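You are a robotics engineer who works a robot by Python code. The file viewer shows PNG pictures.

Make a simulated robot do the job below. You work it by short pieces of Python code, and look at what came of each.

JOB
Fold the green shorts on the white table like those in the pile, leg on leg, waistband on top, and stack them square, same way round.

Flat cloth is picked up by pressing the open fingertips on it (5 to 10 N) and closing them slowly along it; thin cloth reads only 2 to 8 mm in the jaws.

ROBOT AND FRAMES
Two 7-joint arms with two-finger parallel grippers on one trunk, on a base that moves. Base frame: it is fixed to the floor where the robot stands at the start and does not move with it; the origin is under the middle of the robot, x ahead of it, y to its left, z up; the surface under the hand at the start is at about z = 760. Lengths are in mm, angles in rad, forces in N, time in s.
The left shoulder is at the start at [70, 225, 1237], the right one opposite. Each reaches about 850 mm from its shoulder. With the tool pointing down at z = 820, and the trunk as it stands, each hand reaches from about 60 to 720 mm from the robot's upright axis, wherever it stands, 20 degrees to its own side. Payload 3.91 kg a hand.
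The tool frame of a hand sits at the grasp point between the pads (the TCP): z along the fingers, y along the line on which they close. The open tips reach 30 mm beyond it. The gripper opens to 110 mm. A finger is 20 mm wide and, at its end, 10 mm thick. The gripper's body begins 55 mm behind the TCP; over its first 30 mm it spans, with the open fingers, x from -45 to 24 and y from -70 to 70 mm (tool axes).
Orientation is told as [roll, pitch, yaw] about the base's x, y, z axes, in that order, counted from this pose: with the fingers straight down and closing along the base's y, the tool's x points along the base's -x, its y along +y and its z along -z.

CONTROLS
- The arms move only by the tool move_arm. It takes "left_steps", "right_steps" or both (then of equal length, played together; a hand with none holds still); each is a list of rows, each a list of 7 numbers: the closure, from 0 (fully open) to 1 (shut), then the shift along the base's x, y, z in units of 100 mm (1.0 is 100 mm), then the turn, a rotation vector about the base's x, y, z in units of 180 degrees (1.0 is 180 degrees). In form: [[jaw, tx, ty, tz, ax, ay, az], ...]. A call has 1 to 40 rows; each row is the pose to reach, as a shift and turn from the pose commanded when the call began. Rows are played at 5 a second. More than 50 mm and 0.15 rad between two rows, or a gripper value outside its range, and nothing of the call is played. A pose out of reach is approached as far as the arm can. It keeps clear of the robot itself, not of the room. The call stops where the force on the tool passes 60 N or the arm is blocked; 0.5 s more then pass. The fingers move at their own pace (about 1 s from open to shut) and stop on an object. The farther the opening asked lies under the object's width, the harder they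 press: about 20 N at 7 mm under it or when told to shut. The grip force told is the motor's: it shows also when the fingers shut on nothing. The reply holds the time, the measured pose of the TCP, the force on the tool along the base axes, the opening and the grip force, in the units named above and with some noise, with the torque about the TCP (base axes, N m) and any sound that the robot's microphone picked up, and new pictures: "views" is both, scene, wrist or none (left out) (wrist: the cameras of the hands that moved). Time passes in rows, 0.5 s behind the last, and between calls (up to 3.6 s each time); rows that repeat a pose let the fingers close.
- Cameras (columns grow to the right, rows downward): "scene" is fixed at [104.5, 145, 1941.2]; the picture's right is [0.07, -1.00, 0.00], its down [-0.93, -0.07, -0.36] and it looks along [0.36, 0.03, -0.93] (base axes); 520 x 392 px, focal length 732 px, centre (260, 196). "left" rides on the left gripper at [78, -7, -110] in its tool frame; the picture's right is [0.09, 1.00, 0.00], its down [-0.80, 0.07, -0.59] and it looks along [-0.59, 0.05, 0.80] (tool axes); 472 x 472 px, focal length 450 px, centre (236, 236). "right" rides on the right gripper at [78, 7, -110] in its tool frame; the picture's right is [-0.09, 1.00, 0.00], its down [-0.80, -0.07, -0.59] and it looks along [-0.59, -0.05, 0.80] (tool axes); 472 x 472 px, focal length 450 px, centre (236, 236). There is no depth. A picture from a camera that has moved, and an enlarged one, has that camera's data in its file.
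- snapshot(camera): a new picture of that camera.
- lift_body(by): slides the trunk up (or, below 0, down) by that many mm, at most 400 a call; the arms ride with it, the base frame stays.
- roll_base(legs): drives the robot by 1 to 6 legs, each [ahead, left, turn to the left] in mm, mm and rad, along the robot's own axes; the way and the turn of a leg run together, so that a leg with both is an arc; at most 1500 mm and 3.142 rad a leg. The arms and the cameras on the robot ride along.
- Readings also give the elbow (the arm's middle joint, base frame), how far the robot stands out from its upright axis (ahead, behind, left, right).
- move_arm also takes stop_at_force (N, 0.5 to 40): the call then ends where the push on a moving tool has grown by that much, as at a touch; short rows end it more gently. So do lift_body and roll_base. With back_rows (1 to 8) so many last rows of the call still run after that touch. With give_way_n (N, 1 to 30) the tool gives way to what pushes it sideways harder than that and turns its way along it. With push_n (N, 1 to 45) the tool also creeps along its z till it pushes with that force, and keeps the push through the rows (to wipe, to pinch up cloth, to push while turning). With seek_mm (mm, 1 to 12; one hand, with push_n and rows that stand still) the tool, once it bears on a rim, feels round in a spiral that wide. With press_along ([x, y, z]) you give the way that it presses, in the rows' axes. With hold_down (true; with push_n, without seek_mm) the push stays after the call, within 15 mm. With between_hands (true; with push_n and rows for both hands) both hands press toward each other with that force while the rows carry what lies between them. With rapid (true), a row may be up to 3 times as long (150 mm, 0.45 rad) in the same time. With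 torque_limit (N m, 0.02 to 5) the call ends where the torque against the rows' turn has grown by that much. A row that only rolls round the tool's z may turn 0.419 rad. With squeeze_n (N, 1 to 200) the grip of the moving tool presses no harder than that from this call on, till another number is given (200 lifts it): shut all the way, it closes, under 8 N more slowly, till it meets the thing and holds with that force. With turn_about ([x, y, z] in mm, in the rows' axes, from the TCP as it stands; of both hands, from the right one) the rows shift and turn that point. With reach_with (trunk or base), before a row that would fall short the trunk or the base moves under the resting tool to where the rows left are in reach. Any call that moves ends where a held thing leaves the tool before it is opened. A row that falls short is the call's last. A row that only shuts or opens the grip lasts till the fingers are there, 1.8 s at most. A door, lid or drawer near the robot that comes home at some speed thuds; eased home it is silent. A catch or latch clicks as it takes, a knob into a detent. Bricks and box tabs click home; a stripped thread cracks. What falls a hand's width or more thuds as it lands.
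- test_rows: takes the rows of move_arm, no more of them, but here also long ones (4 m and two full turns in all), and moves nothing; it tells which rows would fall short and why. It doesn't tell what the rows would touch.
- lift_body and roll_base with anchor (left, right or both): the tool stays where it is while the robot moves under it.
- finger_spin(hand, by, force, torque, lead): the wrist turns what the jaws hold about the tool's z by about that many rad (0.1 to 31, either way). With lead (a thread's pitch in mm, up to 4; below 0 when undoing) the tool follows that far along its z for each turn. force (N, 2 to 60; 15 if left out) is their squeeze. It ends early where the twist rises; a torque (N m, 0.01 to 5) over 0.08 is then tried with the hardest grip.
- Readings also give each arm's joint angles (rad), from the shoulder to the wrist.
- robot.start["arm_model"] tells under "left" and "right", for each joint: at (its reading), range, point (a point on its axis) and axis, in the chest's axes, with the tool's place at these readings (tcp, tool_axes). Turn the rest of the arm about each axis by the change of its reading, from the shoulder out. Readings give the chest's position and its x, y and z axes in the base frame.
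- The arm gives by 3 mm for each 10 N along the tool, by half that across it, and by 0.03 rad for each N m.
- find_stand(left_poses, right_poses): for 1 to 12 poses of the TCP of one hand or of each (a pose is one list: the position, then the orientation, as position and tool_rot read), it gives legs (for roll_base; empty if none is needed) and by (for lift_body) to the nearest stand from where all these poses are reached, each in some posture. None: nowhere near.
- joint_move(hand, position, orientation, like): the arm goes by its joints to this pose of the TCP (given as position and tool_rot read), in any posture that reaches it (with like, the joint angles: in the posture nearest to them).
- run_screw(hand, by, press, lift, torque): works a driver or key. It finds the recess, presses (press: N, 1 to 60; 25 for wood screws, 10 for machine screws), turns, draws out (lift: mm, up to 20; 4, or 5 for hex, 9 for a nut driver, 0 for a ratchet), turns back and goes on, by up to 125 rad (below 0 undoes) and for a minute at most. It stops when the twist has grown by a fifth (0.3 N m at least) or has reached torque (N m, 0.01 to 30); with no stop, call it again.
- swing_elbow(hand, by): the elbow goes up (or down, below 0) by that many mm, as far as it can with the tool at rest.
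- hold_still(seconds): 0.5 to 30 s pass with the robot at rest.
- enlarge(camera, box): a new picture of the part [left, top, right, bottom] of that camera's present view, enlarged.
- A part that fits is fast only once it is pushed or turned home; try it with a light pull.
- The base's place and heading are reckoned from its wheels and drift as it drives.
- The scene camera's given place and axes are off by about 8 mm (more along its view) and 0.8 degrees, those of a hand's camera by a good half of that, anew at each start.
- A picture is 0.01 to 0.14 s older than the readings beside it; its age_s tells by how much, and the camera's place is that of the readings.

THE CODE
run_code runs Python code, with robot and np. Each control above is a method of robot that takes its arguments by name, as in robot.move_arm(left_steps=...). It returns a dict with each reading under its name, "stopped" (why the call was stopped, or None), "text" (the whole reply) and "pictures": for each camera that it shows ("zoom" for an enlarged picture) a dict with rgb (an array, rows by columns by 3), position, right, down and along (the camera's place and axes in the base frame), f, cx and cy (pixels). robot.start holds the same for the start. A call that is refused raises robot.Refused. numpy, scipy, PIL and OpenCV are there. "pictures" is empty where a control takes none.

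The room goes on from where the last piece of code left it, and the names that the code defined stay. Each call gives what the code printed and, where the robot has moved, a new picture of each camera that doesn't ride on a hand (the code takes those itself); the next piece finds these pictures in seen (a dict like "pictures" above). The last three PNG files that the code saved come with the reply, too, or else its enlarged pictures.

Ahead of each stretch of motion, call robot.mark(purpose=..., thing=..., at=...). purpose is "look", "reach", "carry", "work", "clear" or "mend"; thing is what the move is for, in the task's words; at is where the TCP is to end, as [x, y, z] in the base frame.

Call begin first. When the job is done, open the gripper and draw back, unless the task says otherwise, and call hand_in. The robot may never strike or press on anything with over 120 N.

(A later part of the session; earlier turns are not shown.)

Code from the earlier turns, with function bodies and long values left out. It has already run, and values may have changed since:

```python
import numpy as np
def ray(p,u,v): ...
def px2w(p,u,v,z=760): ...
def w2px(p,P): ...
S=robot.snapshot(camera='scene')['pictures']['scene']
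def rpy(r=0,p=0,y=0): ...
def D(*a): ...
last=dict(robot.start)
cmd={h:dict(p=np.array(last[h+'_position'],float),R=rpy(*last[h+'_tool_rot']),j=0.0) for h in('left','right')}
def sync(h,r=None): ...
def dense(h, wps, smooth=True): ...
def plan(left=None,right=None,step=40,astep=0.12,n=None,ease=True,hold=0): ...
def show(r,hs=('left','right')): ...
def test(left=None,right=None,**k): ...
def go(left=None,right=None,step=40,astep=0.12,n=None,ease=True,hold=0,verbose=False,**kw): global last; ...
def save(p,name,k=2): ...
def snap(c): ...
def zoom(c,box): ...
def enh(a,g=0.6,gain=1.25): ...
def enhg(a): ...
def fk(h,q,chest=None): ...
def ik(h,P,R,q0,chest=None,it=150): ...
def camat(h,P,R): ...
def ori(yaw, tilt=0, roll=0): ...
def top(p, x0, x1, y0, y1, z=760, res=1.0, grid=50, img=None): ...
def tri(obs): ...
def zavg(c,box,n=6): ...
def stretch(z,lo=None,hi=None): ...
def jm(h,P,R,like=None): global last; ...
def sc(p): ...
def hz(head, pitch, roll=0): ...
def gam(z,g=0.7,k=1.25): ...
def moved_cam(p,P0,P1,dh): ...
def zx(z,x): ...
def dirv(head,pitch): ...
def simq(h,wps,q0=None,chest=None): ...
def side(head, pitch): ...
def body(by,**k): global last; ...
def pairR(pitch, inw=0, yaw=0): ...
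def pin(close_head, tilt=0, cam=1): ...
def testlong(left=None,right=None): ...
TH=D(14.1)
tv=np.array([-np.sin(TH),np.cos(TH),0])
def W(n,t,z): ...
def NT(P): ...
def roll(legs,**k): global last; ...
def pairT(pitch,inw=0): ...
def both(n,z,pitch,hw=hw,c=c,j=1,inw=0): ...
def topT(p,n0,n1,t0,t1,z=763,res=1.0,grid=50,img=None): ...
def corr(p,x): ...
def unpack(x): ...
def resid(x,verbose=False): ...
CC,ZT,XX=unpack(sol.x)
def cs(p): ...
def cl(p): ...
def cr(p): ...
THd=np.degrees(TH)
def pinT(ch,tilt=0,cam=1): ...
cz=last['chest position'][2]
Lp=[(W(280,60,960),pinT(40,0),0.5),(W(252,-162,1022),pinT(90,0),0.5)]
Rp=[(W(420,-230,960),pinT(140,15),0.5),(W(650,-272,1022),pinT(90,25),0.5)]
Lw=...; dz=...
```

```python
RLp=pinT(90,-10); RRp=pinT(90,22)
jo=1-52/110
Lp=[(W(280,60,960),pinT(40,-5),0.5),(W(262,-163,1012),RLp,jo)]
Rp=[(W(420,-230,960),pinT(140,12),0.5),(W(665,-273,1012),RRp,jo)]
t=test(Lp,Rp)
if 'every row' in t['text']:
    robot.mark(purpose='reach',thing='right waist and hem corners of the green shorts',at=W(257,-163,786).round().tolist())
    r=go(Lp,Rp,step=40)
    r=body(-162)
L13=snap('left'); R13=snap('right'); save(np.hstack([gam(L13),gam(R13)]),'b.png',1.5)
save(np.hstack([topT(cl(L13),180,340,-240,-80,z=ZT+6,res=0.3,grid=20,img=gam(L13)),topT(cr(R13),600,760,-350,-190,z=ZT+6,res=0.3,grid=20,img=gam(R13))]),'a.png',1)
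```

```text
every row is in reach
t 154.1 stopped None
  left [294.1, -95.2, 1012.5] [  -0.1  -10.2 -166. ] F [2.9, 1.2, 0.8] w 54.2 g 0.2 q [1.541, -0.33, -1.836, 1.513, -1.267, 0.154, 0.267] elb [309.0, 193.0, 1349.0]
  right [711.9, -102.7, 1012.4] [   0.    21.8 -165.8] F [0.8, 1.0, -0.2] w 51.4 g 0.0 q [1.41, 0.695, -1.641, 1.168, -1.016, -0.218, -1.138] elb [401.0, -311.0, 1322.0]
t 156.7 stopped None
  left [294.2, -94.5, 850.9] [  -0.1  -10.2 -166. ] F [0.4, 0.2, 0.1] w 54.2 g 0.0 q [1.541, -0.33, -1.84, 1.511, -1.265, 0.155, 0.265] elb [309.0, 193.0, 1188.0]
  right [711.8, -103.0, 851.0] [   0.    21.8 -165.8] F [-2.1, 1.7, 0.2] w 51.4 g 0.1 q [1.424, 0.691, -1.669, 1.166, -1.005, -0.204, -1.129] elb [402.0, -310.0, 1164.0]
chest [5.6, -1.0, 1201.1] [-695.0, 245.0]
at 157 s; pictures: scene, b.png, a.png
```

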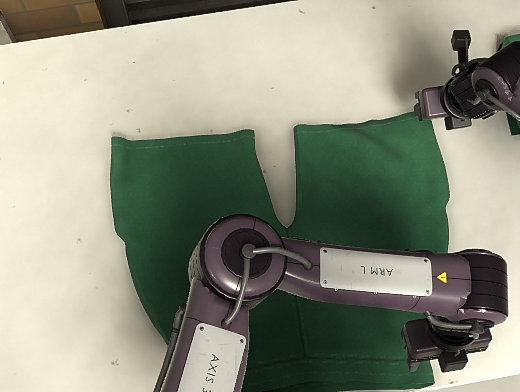

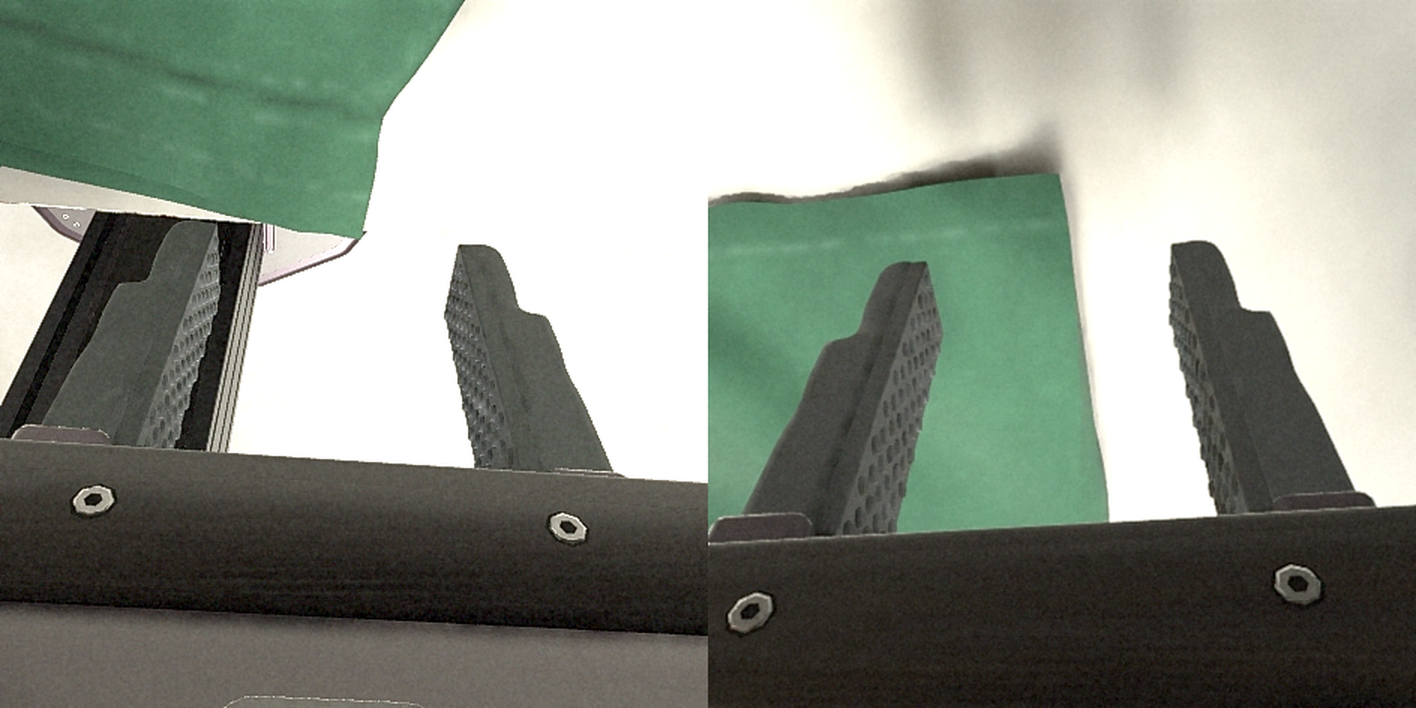

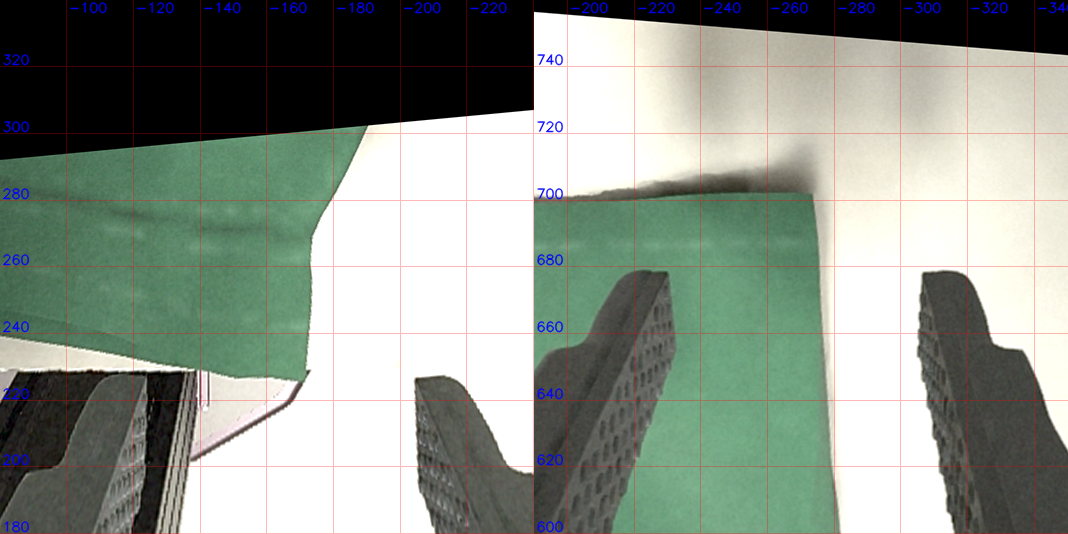

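```python
r=go([(W(254,-164,798),RLp,jo)],[(W(672,-267,800),RRp,jo)],step=22)
r=go([(None,None,jo)],[(None,None,jo)],n=6,ease=False,push_n=6,press_along=[0,0,-1])
print(r['text']); print(NT(r['left_position']),NT(r['right_position']))
L14=snap('left'); R14=snap('right'); save(np.hstack([gam(L14),gam(R14)]),'b.png',1.5)
```

```text
t 158.2 stopped None
  left [286.0, -97.9, 797.1] [   0.    -9.9 -166. ] F [1.2, 1.5, 0.5] w 54.2 g 0.1 q [1.431, -0.361, -1.936, 1.44, -1.203, 0.075, 0.23] elb [304.0, 184.0, 1154.0]
  right [716.1, -95.3, 799.1] [   0.    22.1 -165.7] F [0.0, 0.8, -0.8] w 51.4 g 0.1 q [1.339, 0.62, -1.695, 1.054, -0.895, -0.202, -1.171] elb [404.0, -291.0, 1138.0]
resync left err 4.1
resync right err 6.7
t 159.6 stopped None
  left [285.9, -97.6, 793.9] [  -0.3   -9.8 -165.9] F [1.5, 0.3, 5.0] w 54.0 g 0.1 q [1.424, -0.367, -1.944, 1.426, -1.201, 0.075, 0.223] elb [303.0, 182.0, 1153.0]
  right [716.7, -95.0, 793.3] [  -0.3   22.4 -165.9] F [-0.9, -0.2, 7.2] w 51.1 g 0.0 q [1.325, 0.609, -1.696, 1.03, -0.876, -0.194, -1.18] elb [404.0, -288.0, 1135.0]
time: 159.6
left_position: [285.9, -97.6, 793.9]
left_tool_rot: [-0.005, -0.171, -2.896]
left_contact_force: [1.5, 0.3, 5.0]
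left_mean force: [1.47, 0.94, 3.29]
left_moment: [0.16, 0.32, 0.18]
left_width: 54.0
left_gripper_force: 0.1
left_joint angles: [1.424, -0.367, -1.944, 1.426, -1.201, 0.075, 0.223]
left_elbow: [303.0, 182.0, 1153.0]
right_position: [716.7, -95.0, 793.3]
right_tool_rot: [-0.005, 0.391, -2.895]
right_contact_force: [-0.9, -0.2, 7.2]
right_mean force: [-0.33, -0.03, 3.13]
right_moment: [0.11, 0.2, -0.08]
right_width: 51.1
right_gripper_force: 0.0
right_joint angles: [1.325, 0.609, -1.696, 1.03, -0.876, -0.194, -1.18]
right_elbow: [404.0, -288.0, 1135.0]
left joints allow a turn about the tool's z of: [0.175, -2.793]
right joints allow a turn about the tool's z of: [5.76, -2.269]
trunk travel left (down, up): [-695.0, 245.0]
robot x, y, heading: [-0.0, 1.3, 0.25]
stands out: [720.0, 260.0, 290.0, 450.0]
chest position: [4.1, -1.2, 1199.5]
chest axes: [[0.968, 0.251, -0.003], [-0.2509, 0.968, 0.0017], [0.0033, -0.0009, 1.0]]
[ 253.51 -164.31  793.9 ] [ 671.96 -266.74  793.3 ]
at 160 s; pictures: scene, b.png
```

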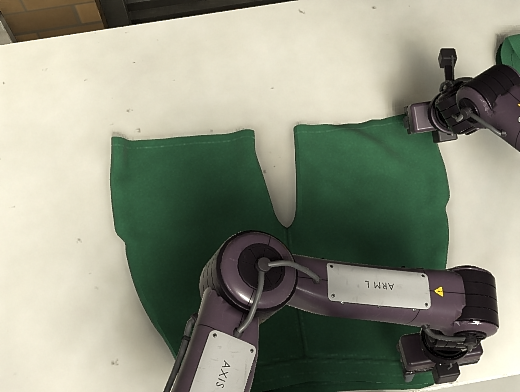

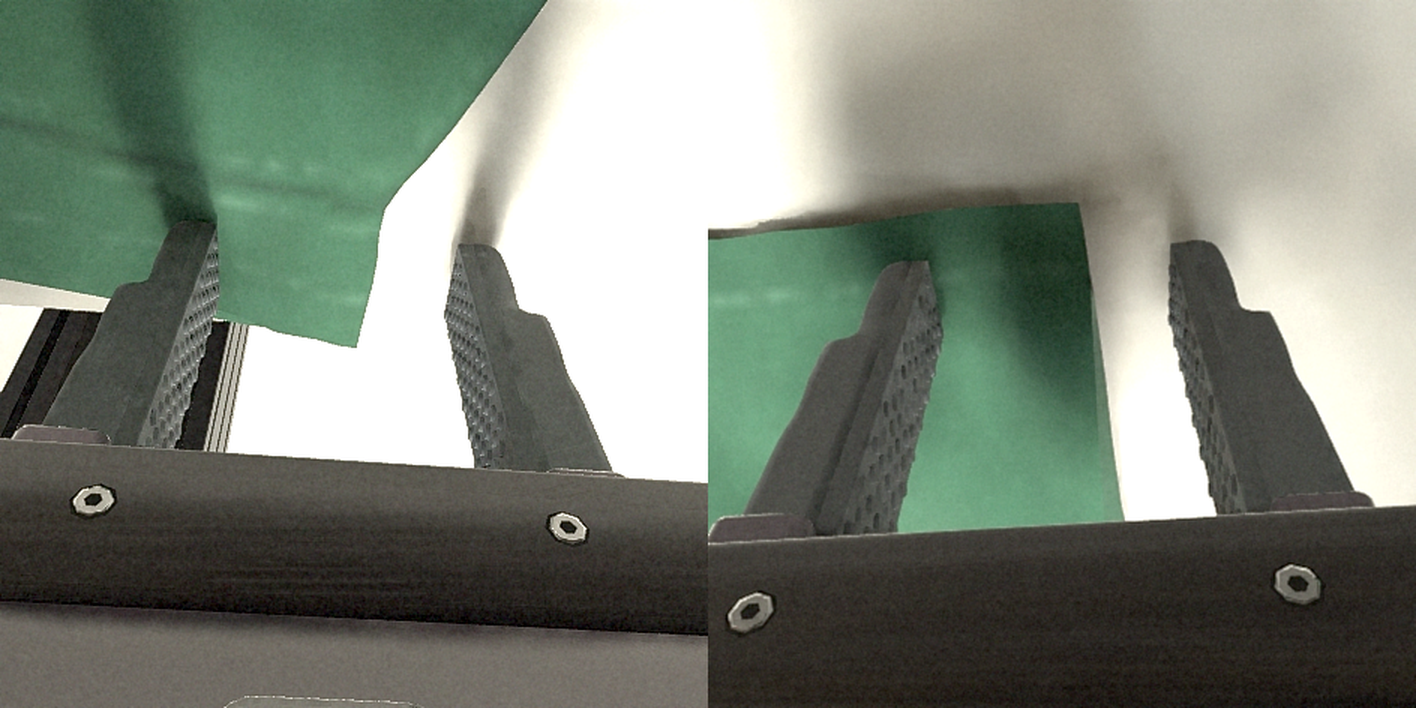

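```python
robot.mark(purpose='reach',thing='right waist and hem corners of the green shorts',at=W(254,-140,794).round().tolist())
r=go([(cmd['left']['p']+tv*24,None,1.0)],[(cmd['right']['p']+tv*23,None,1.0)],n=8,ease=False,hold=3,push_n=6,press_along=[0,0,-1])
print(NT(r['left_position']),NT(r['right_position']))
L14=snap('left'); R14=snap('right'); save(np.hstack([gam(L14),gam(R14)]),'b.png',1.5)
save(np.hstack([gam(zoom('left',[150,80,330,260])),gam(zoom('right',[150,80,330,260]))]),'c.png',1.5)
```

```text
resync left err 1.4
resync right err 1.2
t 162.1 stopped None
  left [280.8, -75.5, 794.0] [   0.    -9.9 -165.9] F [2.0, 0.2, 7.1] w 6.8 g 4.7 q [1.431, -0.288, -1.943, 1.524, -1.192, 0.044, 0.236] elb [307.0, 205.0, 1153.0]
  right [711.7, -73.7, 793.6] [   0.1   22.5 -165.9] F [-0.8, -0.1, 5.7] w 9.1 g 19.5 q [1.325, 0.571, -1.689, 1.037, -0.892, -0.229, -1.145] elb [407.0, -277.0, 1133.0]
[ 253.95 -141.63  794.  ] [ 672.3  -244.86  793.6 ]
at 162 s; pictures: scene, b.png, c.png
```

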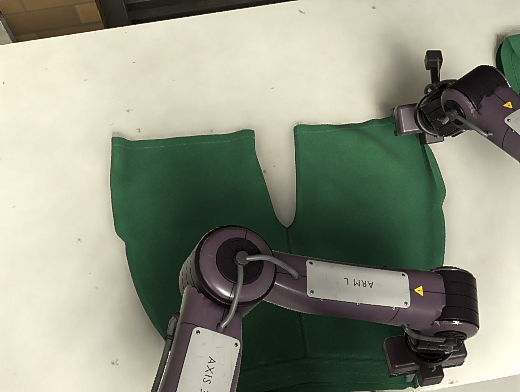

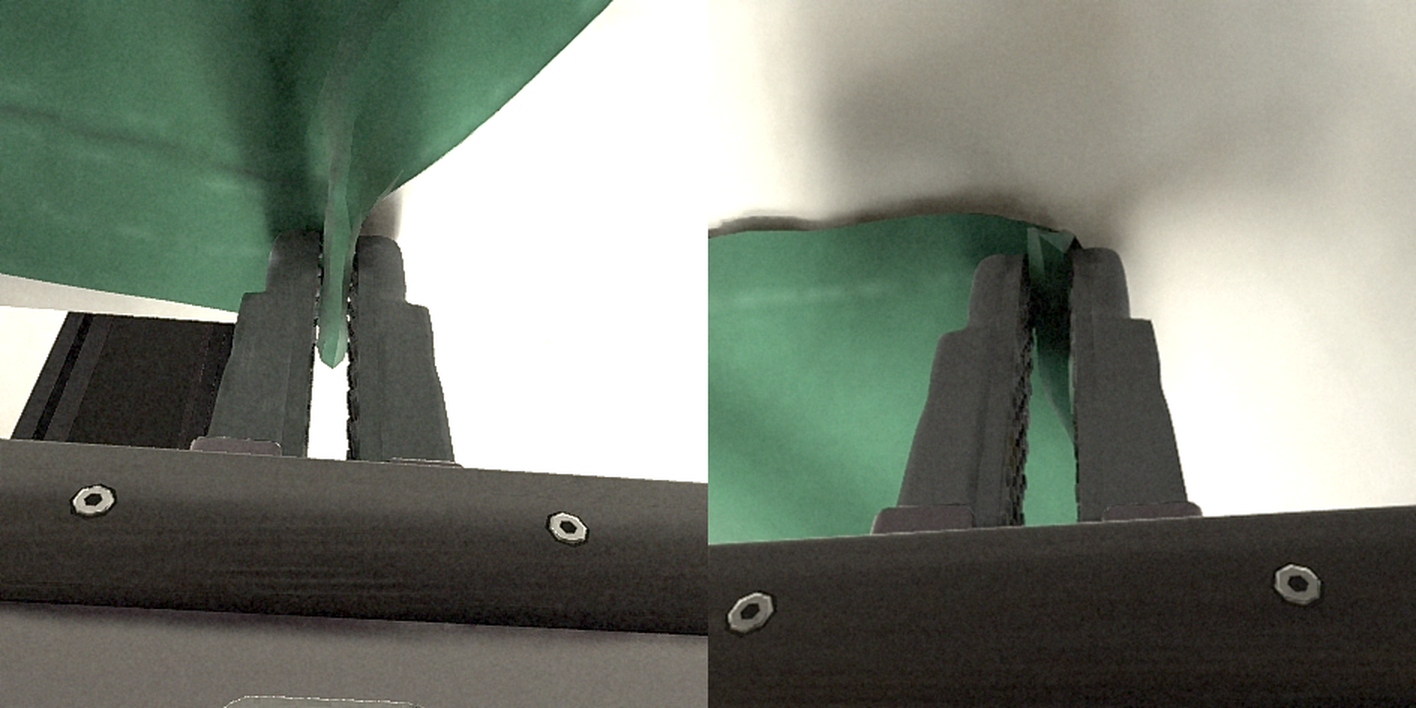

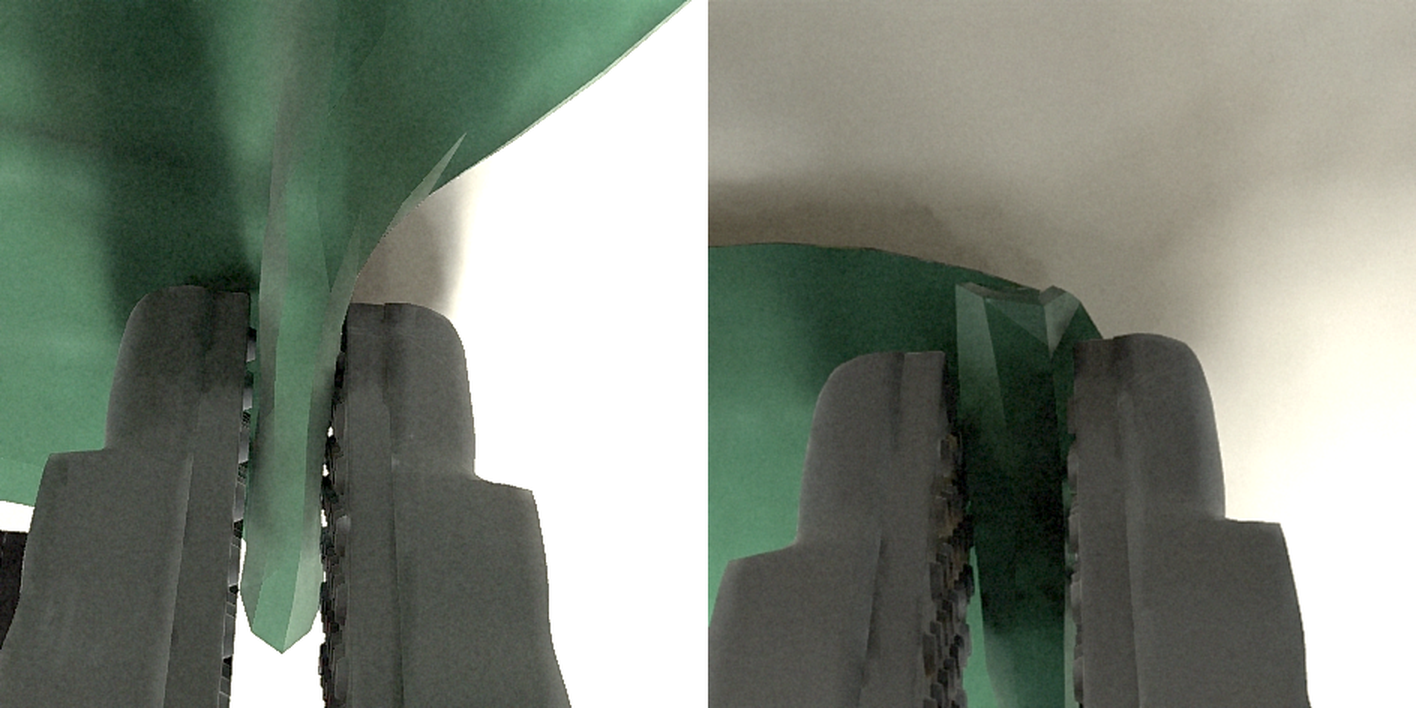

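```python
Lw=[(W(255,-132,822),RLp,1),(W(257,-110,865),RLp,1),(W(260,-80,900),RLp,1)]
Rw=[(W(673,-232,840),RRp,1),(W(677,-180,925),pinT(90,25),1),(W(680,-97,998),pinT(90,28),1)]
t=test(Lw,Rw,step=28)
if 'every row' in t['text']:
    robot.mark(purpose='work',thing='green shorts (fold leg on leg)',at=W(680,-97,998).round().tolist())
    r=go(Lw,Rw,step=28)
L14=snap('left'); R14=snap('right'); save(np.hstack([gam(L14),gam(R14)]),'b.png',1.5)
S14=snap('scene'); save(gam(S14),'a.png',2)
```

```text
every row is in reach
t 165.0 stopped None
  left [271.3, -12.8, 898.1] [  -0.1   -9.9 -165.9] F [2.6, 0.7, -0.2] w 6.1 g 4.0 q [1.721, -0.058, -1.812, 1.915, -1.222, 0.215, 0.391] elb [307.0, 274.0, 1241.0]
  right [682.6, 72.5, 995.4] [  -0.1   27.5 -166.1] F [-0.5, 0.3, -0.7] w 8.5 g 19.4 q [1.623, 0.353, -1.531, 1.168, -1.304, -0.328, -0.799] elb [424.0, -210.0, 1216.0]
at 166 s; pictures: scene, b.png, a.png
```

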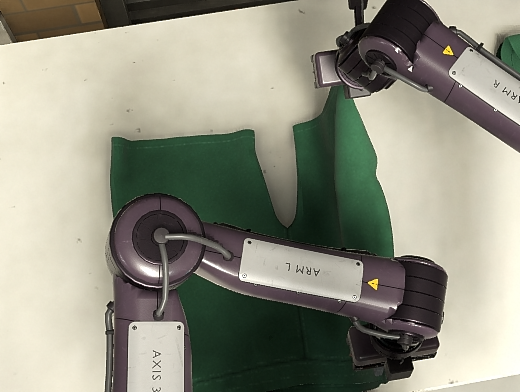

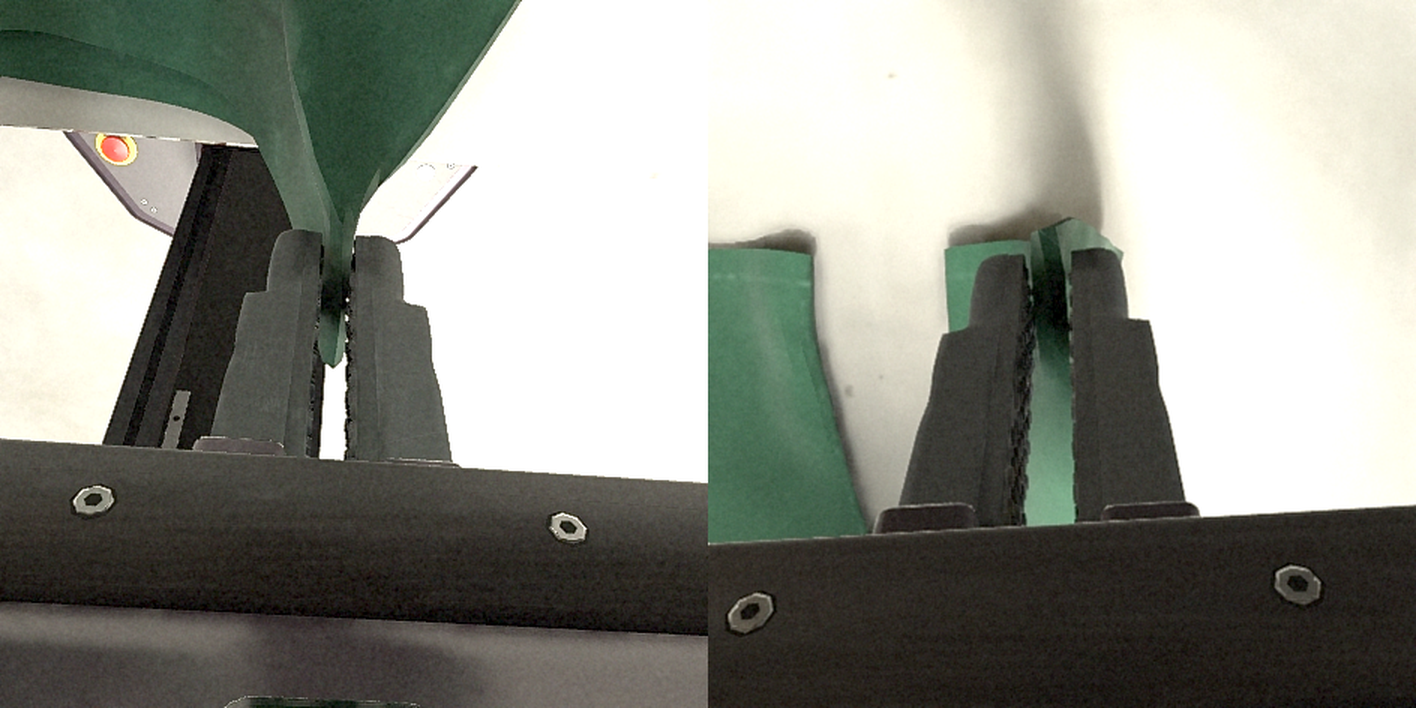

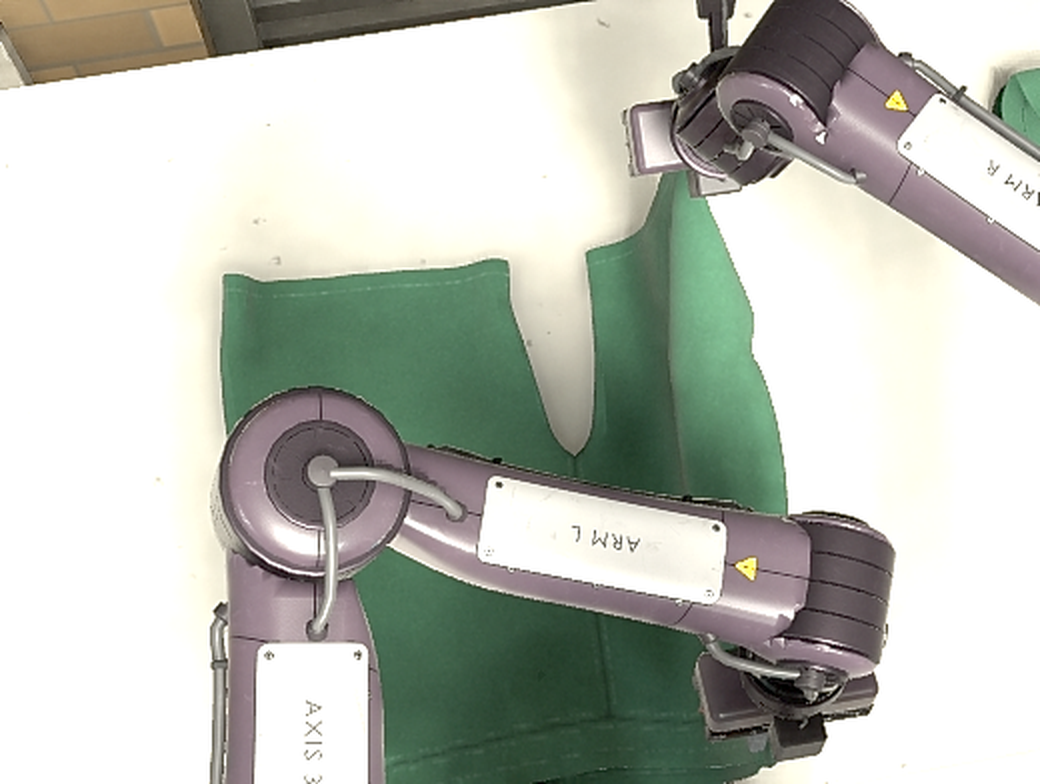

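```python
robot.mark(purpose='work',thing='green shorts (fold leg on leg)',at=W(703,103,996).round().tolist())
r=roll([[22,200,0]])
print(NT(r['left_position']),NT(r['right_position']))
L15=snap('left'); R15=snap('right'); save(np.hstack([gam(L15),gam(R15)]),'b.png',1.5)
S15=snap('scene'); save(gam(S15),'a.png',2)
```

```text
t 168.0 stopped None
  left [243.1, 185.4, 897.9] [  -0.1   -9.9 -166. ] F [2.7, 2.3, 0.2] w 6.1 g 3.3 q [1.721, -0.058, -1.813, 1.913, -1.222, 0.215, 0.391] elb [279.0, 472.0, 1240.0]
  right [654.0, 270.4, 995.2] [   0.    27.5 -166.1] F [0.5, 1.0, -1.4] w 8.5 g 19.5 q [1.623, 0.353, -1.531, 1.169, -1.304, -0.33, -0.798] elb [396.0, -13.0, 1216.0]
robot [-28.6, 197.8, 0.253] [ 20.45 198.81   0.  ] chest [-22.3, 199.0, 1200.2] [710.0, 260.0, 280.0, 380.0]
[280.94 120.59 897.9 ] [700.17 102.93 995.2 ]
at 168 s; pictures: scene, b.png, a.png
```

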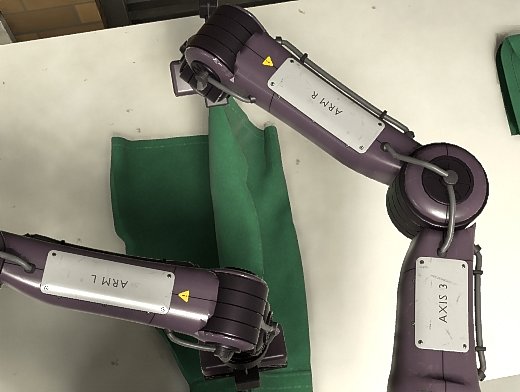

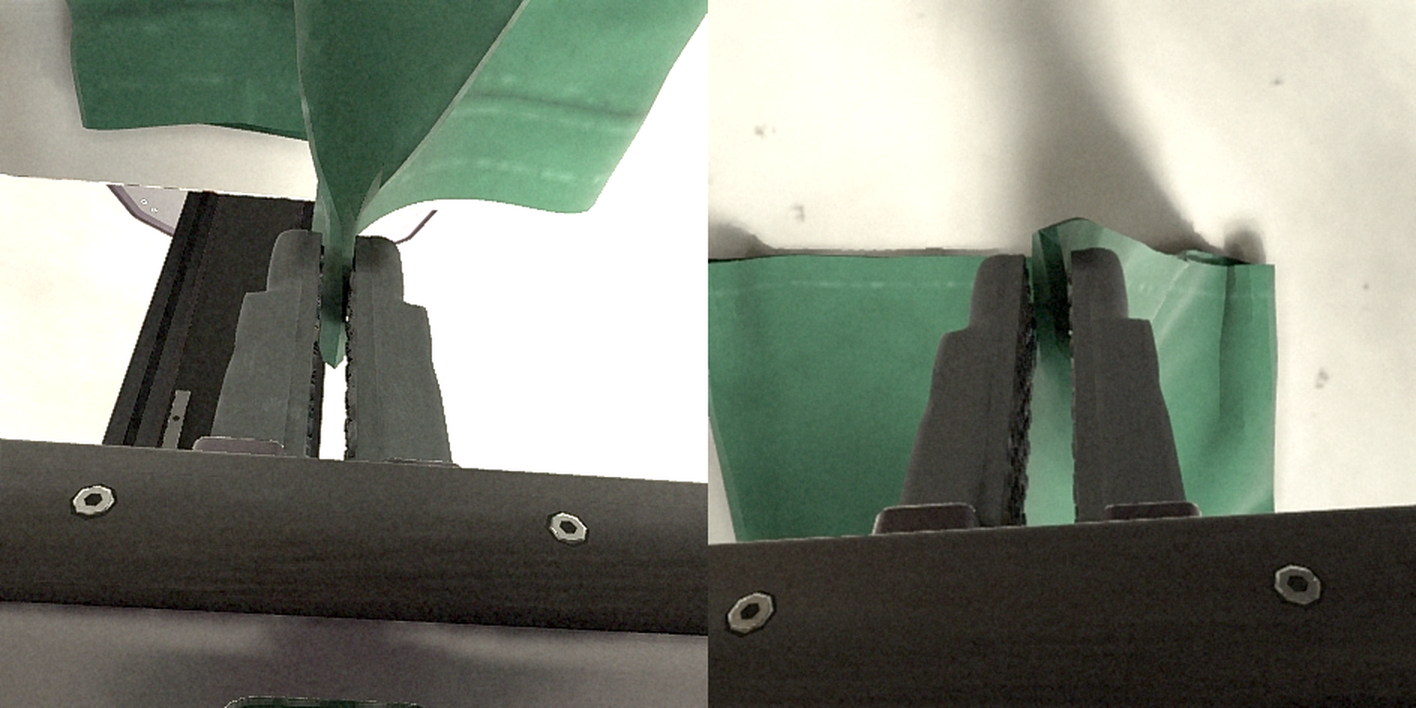

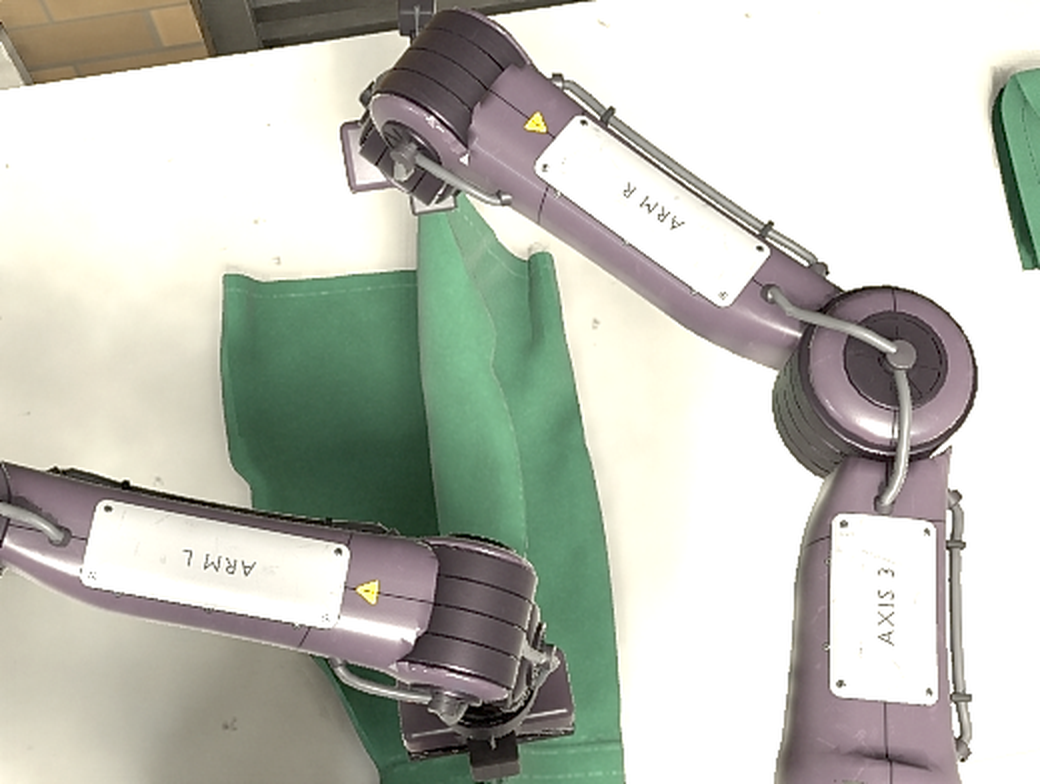

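```python
ZT=759.5
print('wL',NT(px2w(cl(L15),85/1.5,128/1.5,765)), 'dark',NT(px2w(cl(L15),72/1.5,40/1.5,765)))
for uv in((760-708,131),(798-708,212),(1277-708,82),(1322-708,378)): print(NT(px2w(cr(R15),uv[0]/1.5,uv[1]/1.5,ZT)))
for uv in((258,220),(277,261),(545,176),(596,323)): print('s',NT(px2w(cs(S),uv[0]/2,uv[1]/2,ZT)))
save(topT(cr(R15),560,800,-40,330,z=764,res=0.4,grid=20,img=gam(R15)),'a.png',1)
Lw=[(W(281,150,865),RLp,1),(W(282,172,825),RLp,1),(W(282,180,802),RLp,1)]
Rw=[(W(703,182,925),pinT(90,31),1),(W(705,238,842),pinT(90,34),1),(W(705,255,802),pinT(90,35),1)]
t=test(Lw,Rw,step=28)
```

```text
wL [251.75 213.26 765.  ] dark [283.06 211.44 765.  ]
[796.31 259.98 759.5 ]
[753.67 245.68 759.5 ]
[797.88  -6.69 759.5 ]
[644.51 -25.95 759.5 ]
s [799.32 253.29 759.5 ]
s [754.76 240.65 759.5 ]
s [799.21 -13.37 759.5 ]
s [645.05 -32.12 759.5 ]
every row is in reach
at 168 s; pictures: scene, a.png
```

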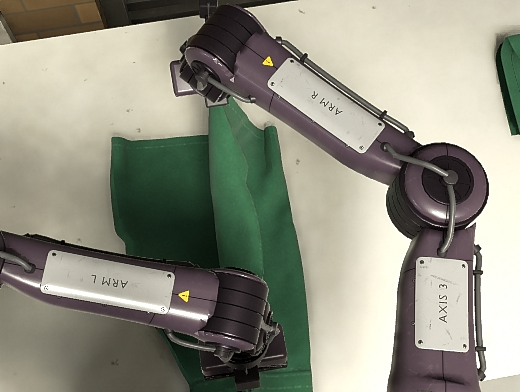

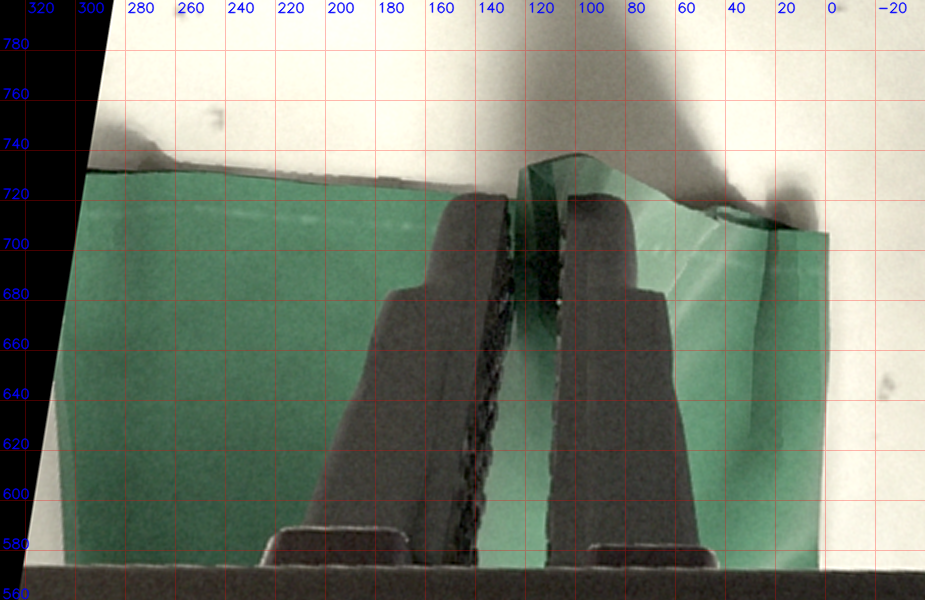

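```python
Lw=[(W(280,150,865),RLp,1),(W(279,172,825),RLp,1),(W(279,180,802),RLp,1)]
Rw=[(W(700,184,925),pinT(90,31),1),(W(699,240,842),pinT(90,33),1),(W(699,258,803),pinT(90,33),1)]
t=test(Lw,Rw,step=26)
if 'every row' in t['text']:
    robot.mark(purpose='work',thing='green shorts (fold leg on leg)',at=W(699,258,803).round().tolist())
    r=go(Lw,Rw,step=26)
print(NT(r['left_position']),NT(r['right_position']))
L16=snap('left'); R16=snap('right'); save(np.hstack([gam(L16),gam(R16)]),'b.png',1.5)
S16=snap('scene'); save(topT(cs(S16),200,800,-100,400,z=768,res=0.65,img=gam(S16)),'a.png',1)
```

```text
every row is in reach
t 171.6 stopped None
  left [227.0, 243.0, 803.0] [  -0.1   -9.9 -166. ] F [1.6, 1.6, 1.8] w 6.1 g 3.6 q [1.562, 0.065, -2.042, 1.946, -1.087, -0.014, 0.262] elb [274.0, 510.0, 1189.0]
  right [615.8, 419.5, 802.9] [  -0.1   33.1 -165.8] F [-0.7, 1.7, -0.2] w 8.5 g 19.6 q [1.292, -0.159, -1.738, 0.628, -0.834, -0.463, -0.887] elb [351.0, 132.0, 1116.0]
[279.36 180.38 803.  ] [699.44 256.84 802.9 ]
at 172 s; pictures: scene, b.png, a.png
```

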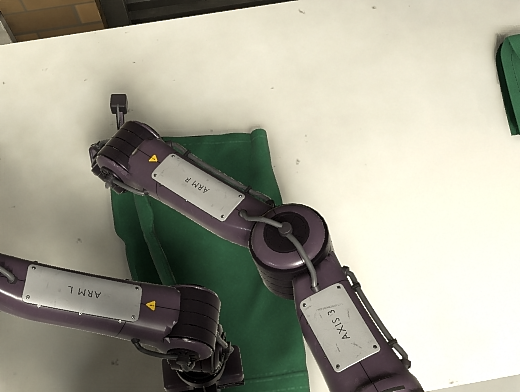

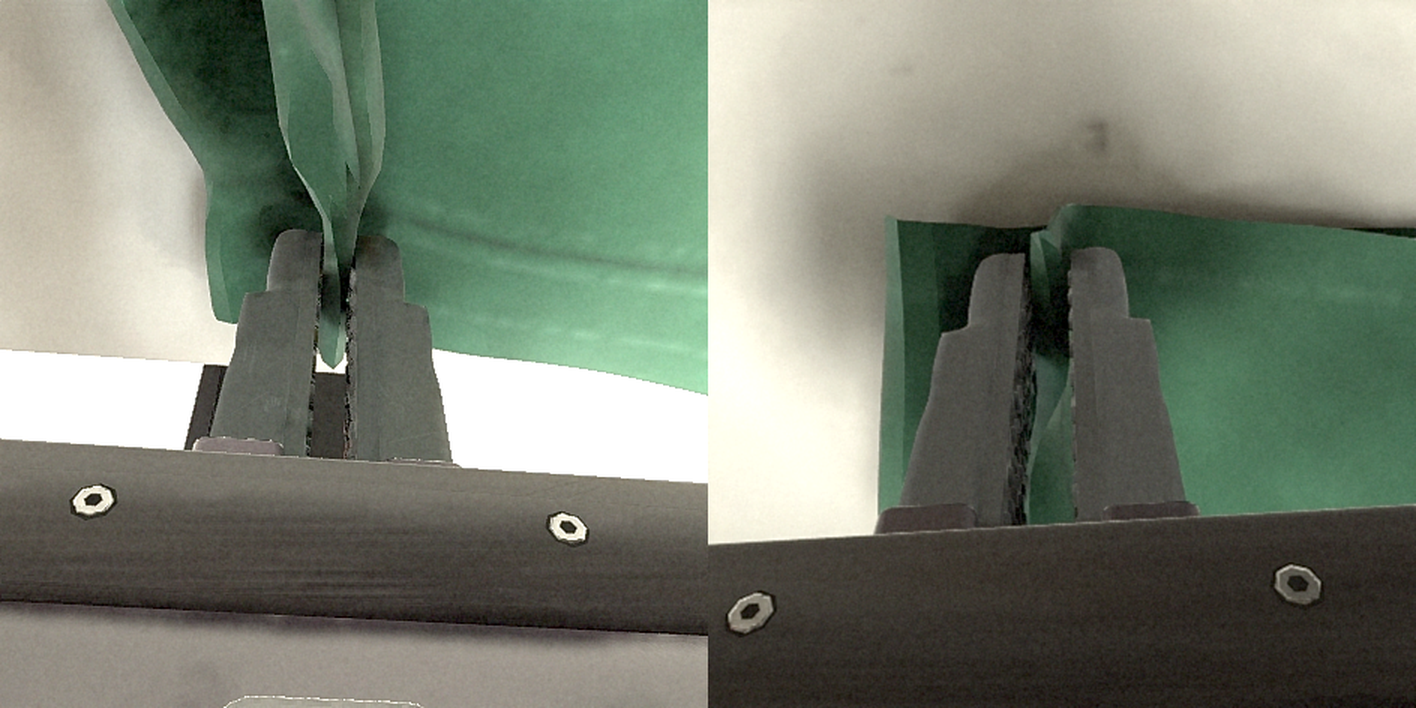

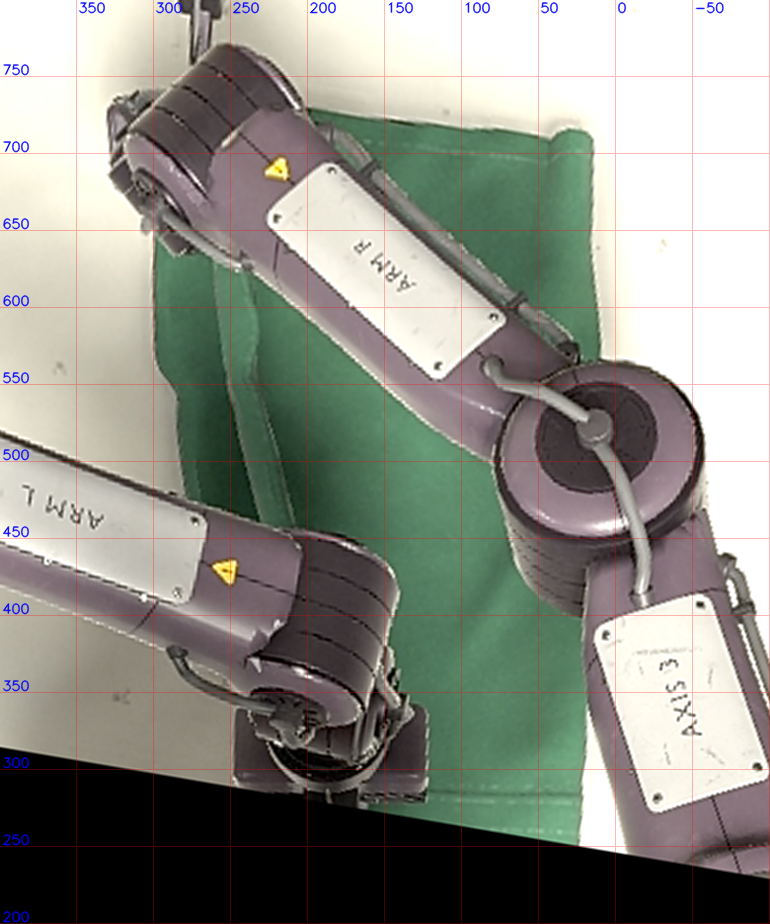

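```python
R37=pinT(90,38)
Lw=[(W(279,182,803),RLp,1)]; Rw=[(W(697,270,803),R37,1)]
L2w=[(W(279,206,806),RLp,0.5),(W(279,225,815),RLp,0.4),(W(285,225,880),RLp,0.4)]
R2w=[(W(695,292,806),pinT(90,42),0.5),(W(690,300,820),pinT(90,44),0.4),(W(675,290,885),pinT(90,42),0.4)]
testlong([(a,b) for a,b,_ in Lw+L2w],[(a,b) for a,b,_ in Rw+R2w])
```

```text
every row is in reach
at 172 s; pictures: scene
```

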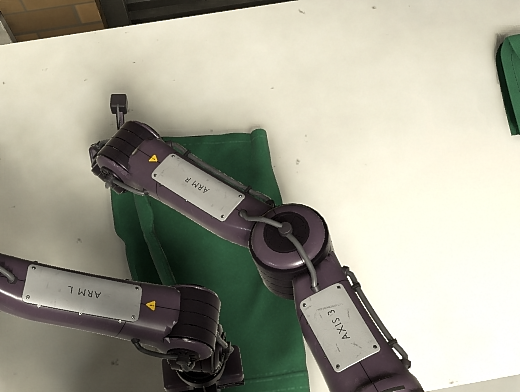

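```python
r=go(Lw,Rw,n=3)
robot.mark(purpose='clear',thing='green shorts',at=W(675,290,885).round().tolist())
r=go([(None,None,0.83)],[(None,None,0.83)],n=1)
r=go(L2w,R2w,step=14)
L17=snap('left'); R17=snap('right'); save(np.hstack([gam(L17),gam(R17)]),'b.png',1.5)
S17=snap('scene'); save(topT(cs(S17),200,800,-100,400,z=768,res=0.65,img=gam(S17)),'a.png',1)
```

```text
t 173.4 stopped None
  left [226.1, 243.9, 803.3] [   0.    -9.9 -166. ] F [1.8, 1.3, 1.4] w 6.2 g 3.2 q [1.562, 0.068, -2.042, 1.95, -1.087, -0.016, 0.262] elb [274.0, 511.0, 1189.0]
  right [610.1, 430.3, 803.1] [  -0.1   38.1 -166.2] F [-1.0, 0.1, 0.7] w 8.5 g 19.3 q [1.283, -0.148, -1.778, 0.705, -0.766, -0.555, -0.841] elb [352.0, 129.0, 1113.0]
t 178.8 stopped None
  left [226.0, 244.3, 802.8] [   0.    -9.9 -166. ] F [1.5, 1.1, 0.4] w 19.2 g 0.0 q [1.562, 0.068, -2.044, 1.95, -1.086, -0.016, 0.26] elb [274.0, 511.0, 1189.0]
  right [610.5, 430.2, 803.0] [  -0.1   38.  -166.2] F [-0.8, 1.4, 0.7] w 18.5 g 0.1 q [1.283, -0.148, -1.778, 0.703, -0.766, -0.552, -0.843] elb [352.0, 130.0, 1113.0]
t 181.4 stopped None
  left [220.9, 287.3, 879.6] [   0.1  -10.  -166.1] F [0.9, 1.2, 0.4] w 65.7 g 0.0 q [1.745, 0.264, -1.941, 2.182, -1.159, 0.12, 0.3] elb [251.0, 565.0, 1244.0]
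  right [584.1, 443.9, 885.4] [  -0.2   42.3 -166.1] F [-1.0, 0.7, 0.5] w 65.7 g 0.1 q [1.395, -0.066, -1.674, 1.0, -0.953, -0.724, -0.686] elb [370.0, 110.0, 1146.0]
at 181 s; pictures: scene, b.png, a.png
```

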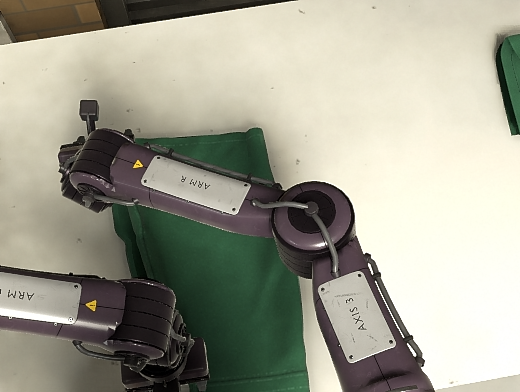

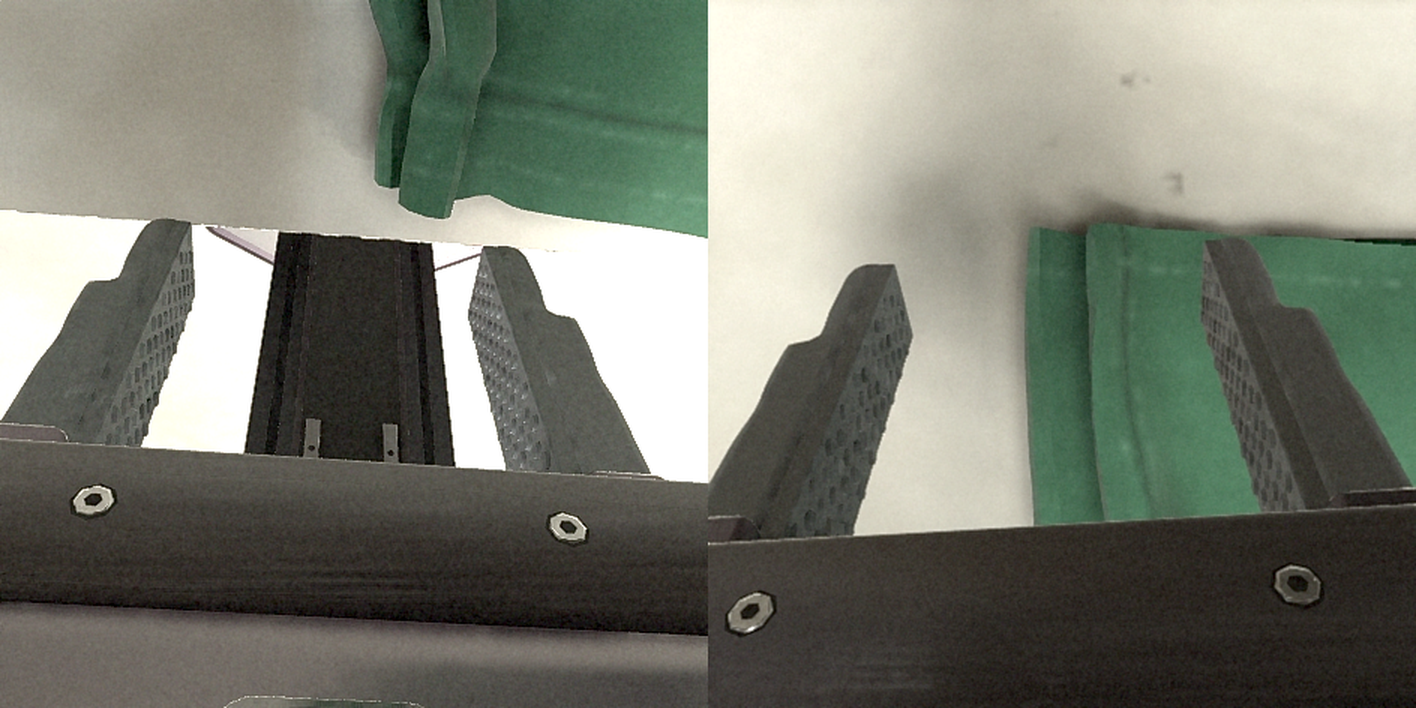

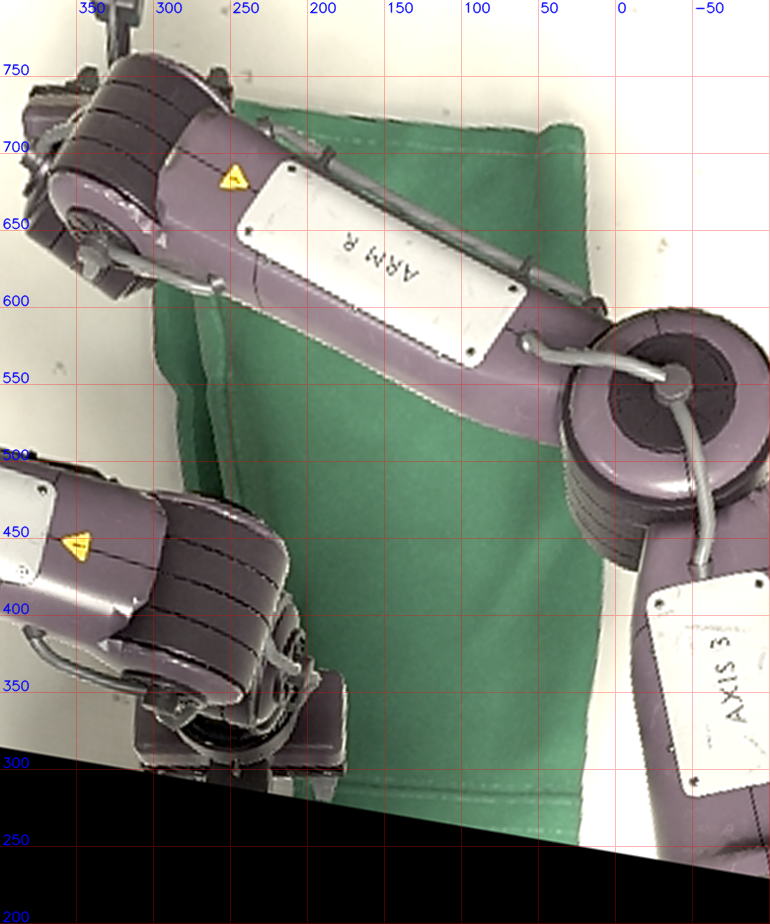

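```python
save(gam(zoom('left',[210,0,370,160])),'a.png',2); save(gam(zoom('right',[180,130,400,350])),'b.png',2); save(gam(zoom('scene',[95,185,205,290])),'c.png',2)
```

```text
at 181 s; pictures: a.png, b.png, c.png
```

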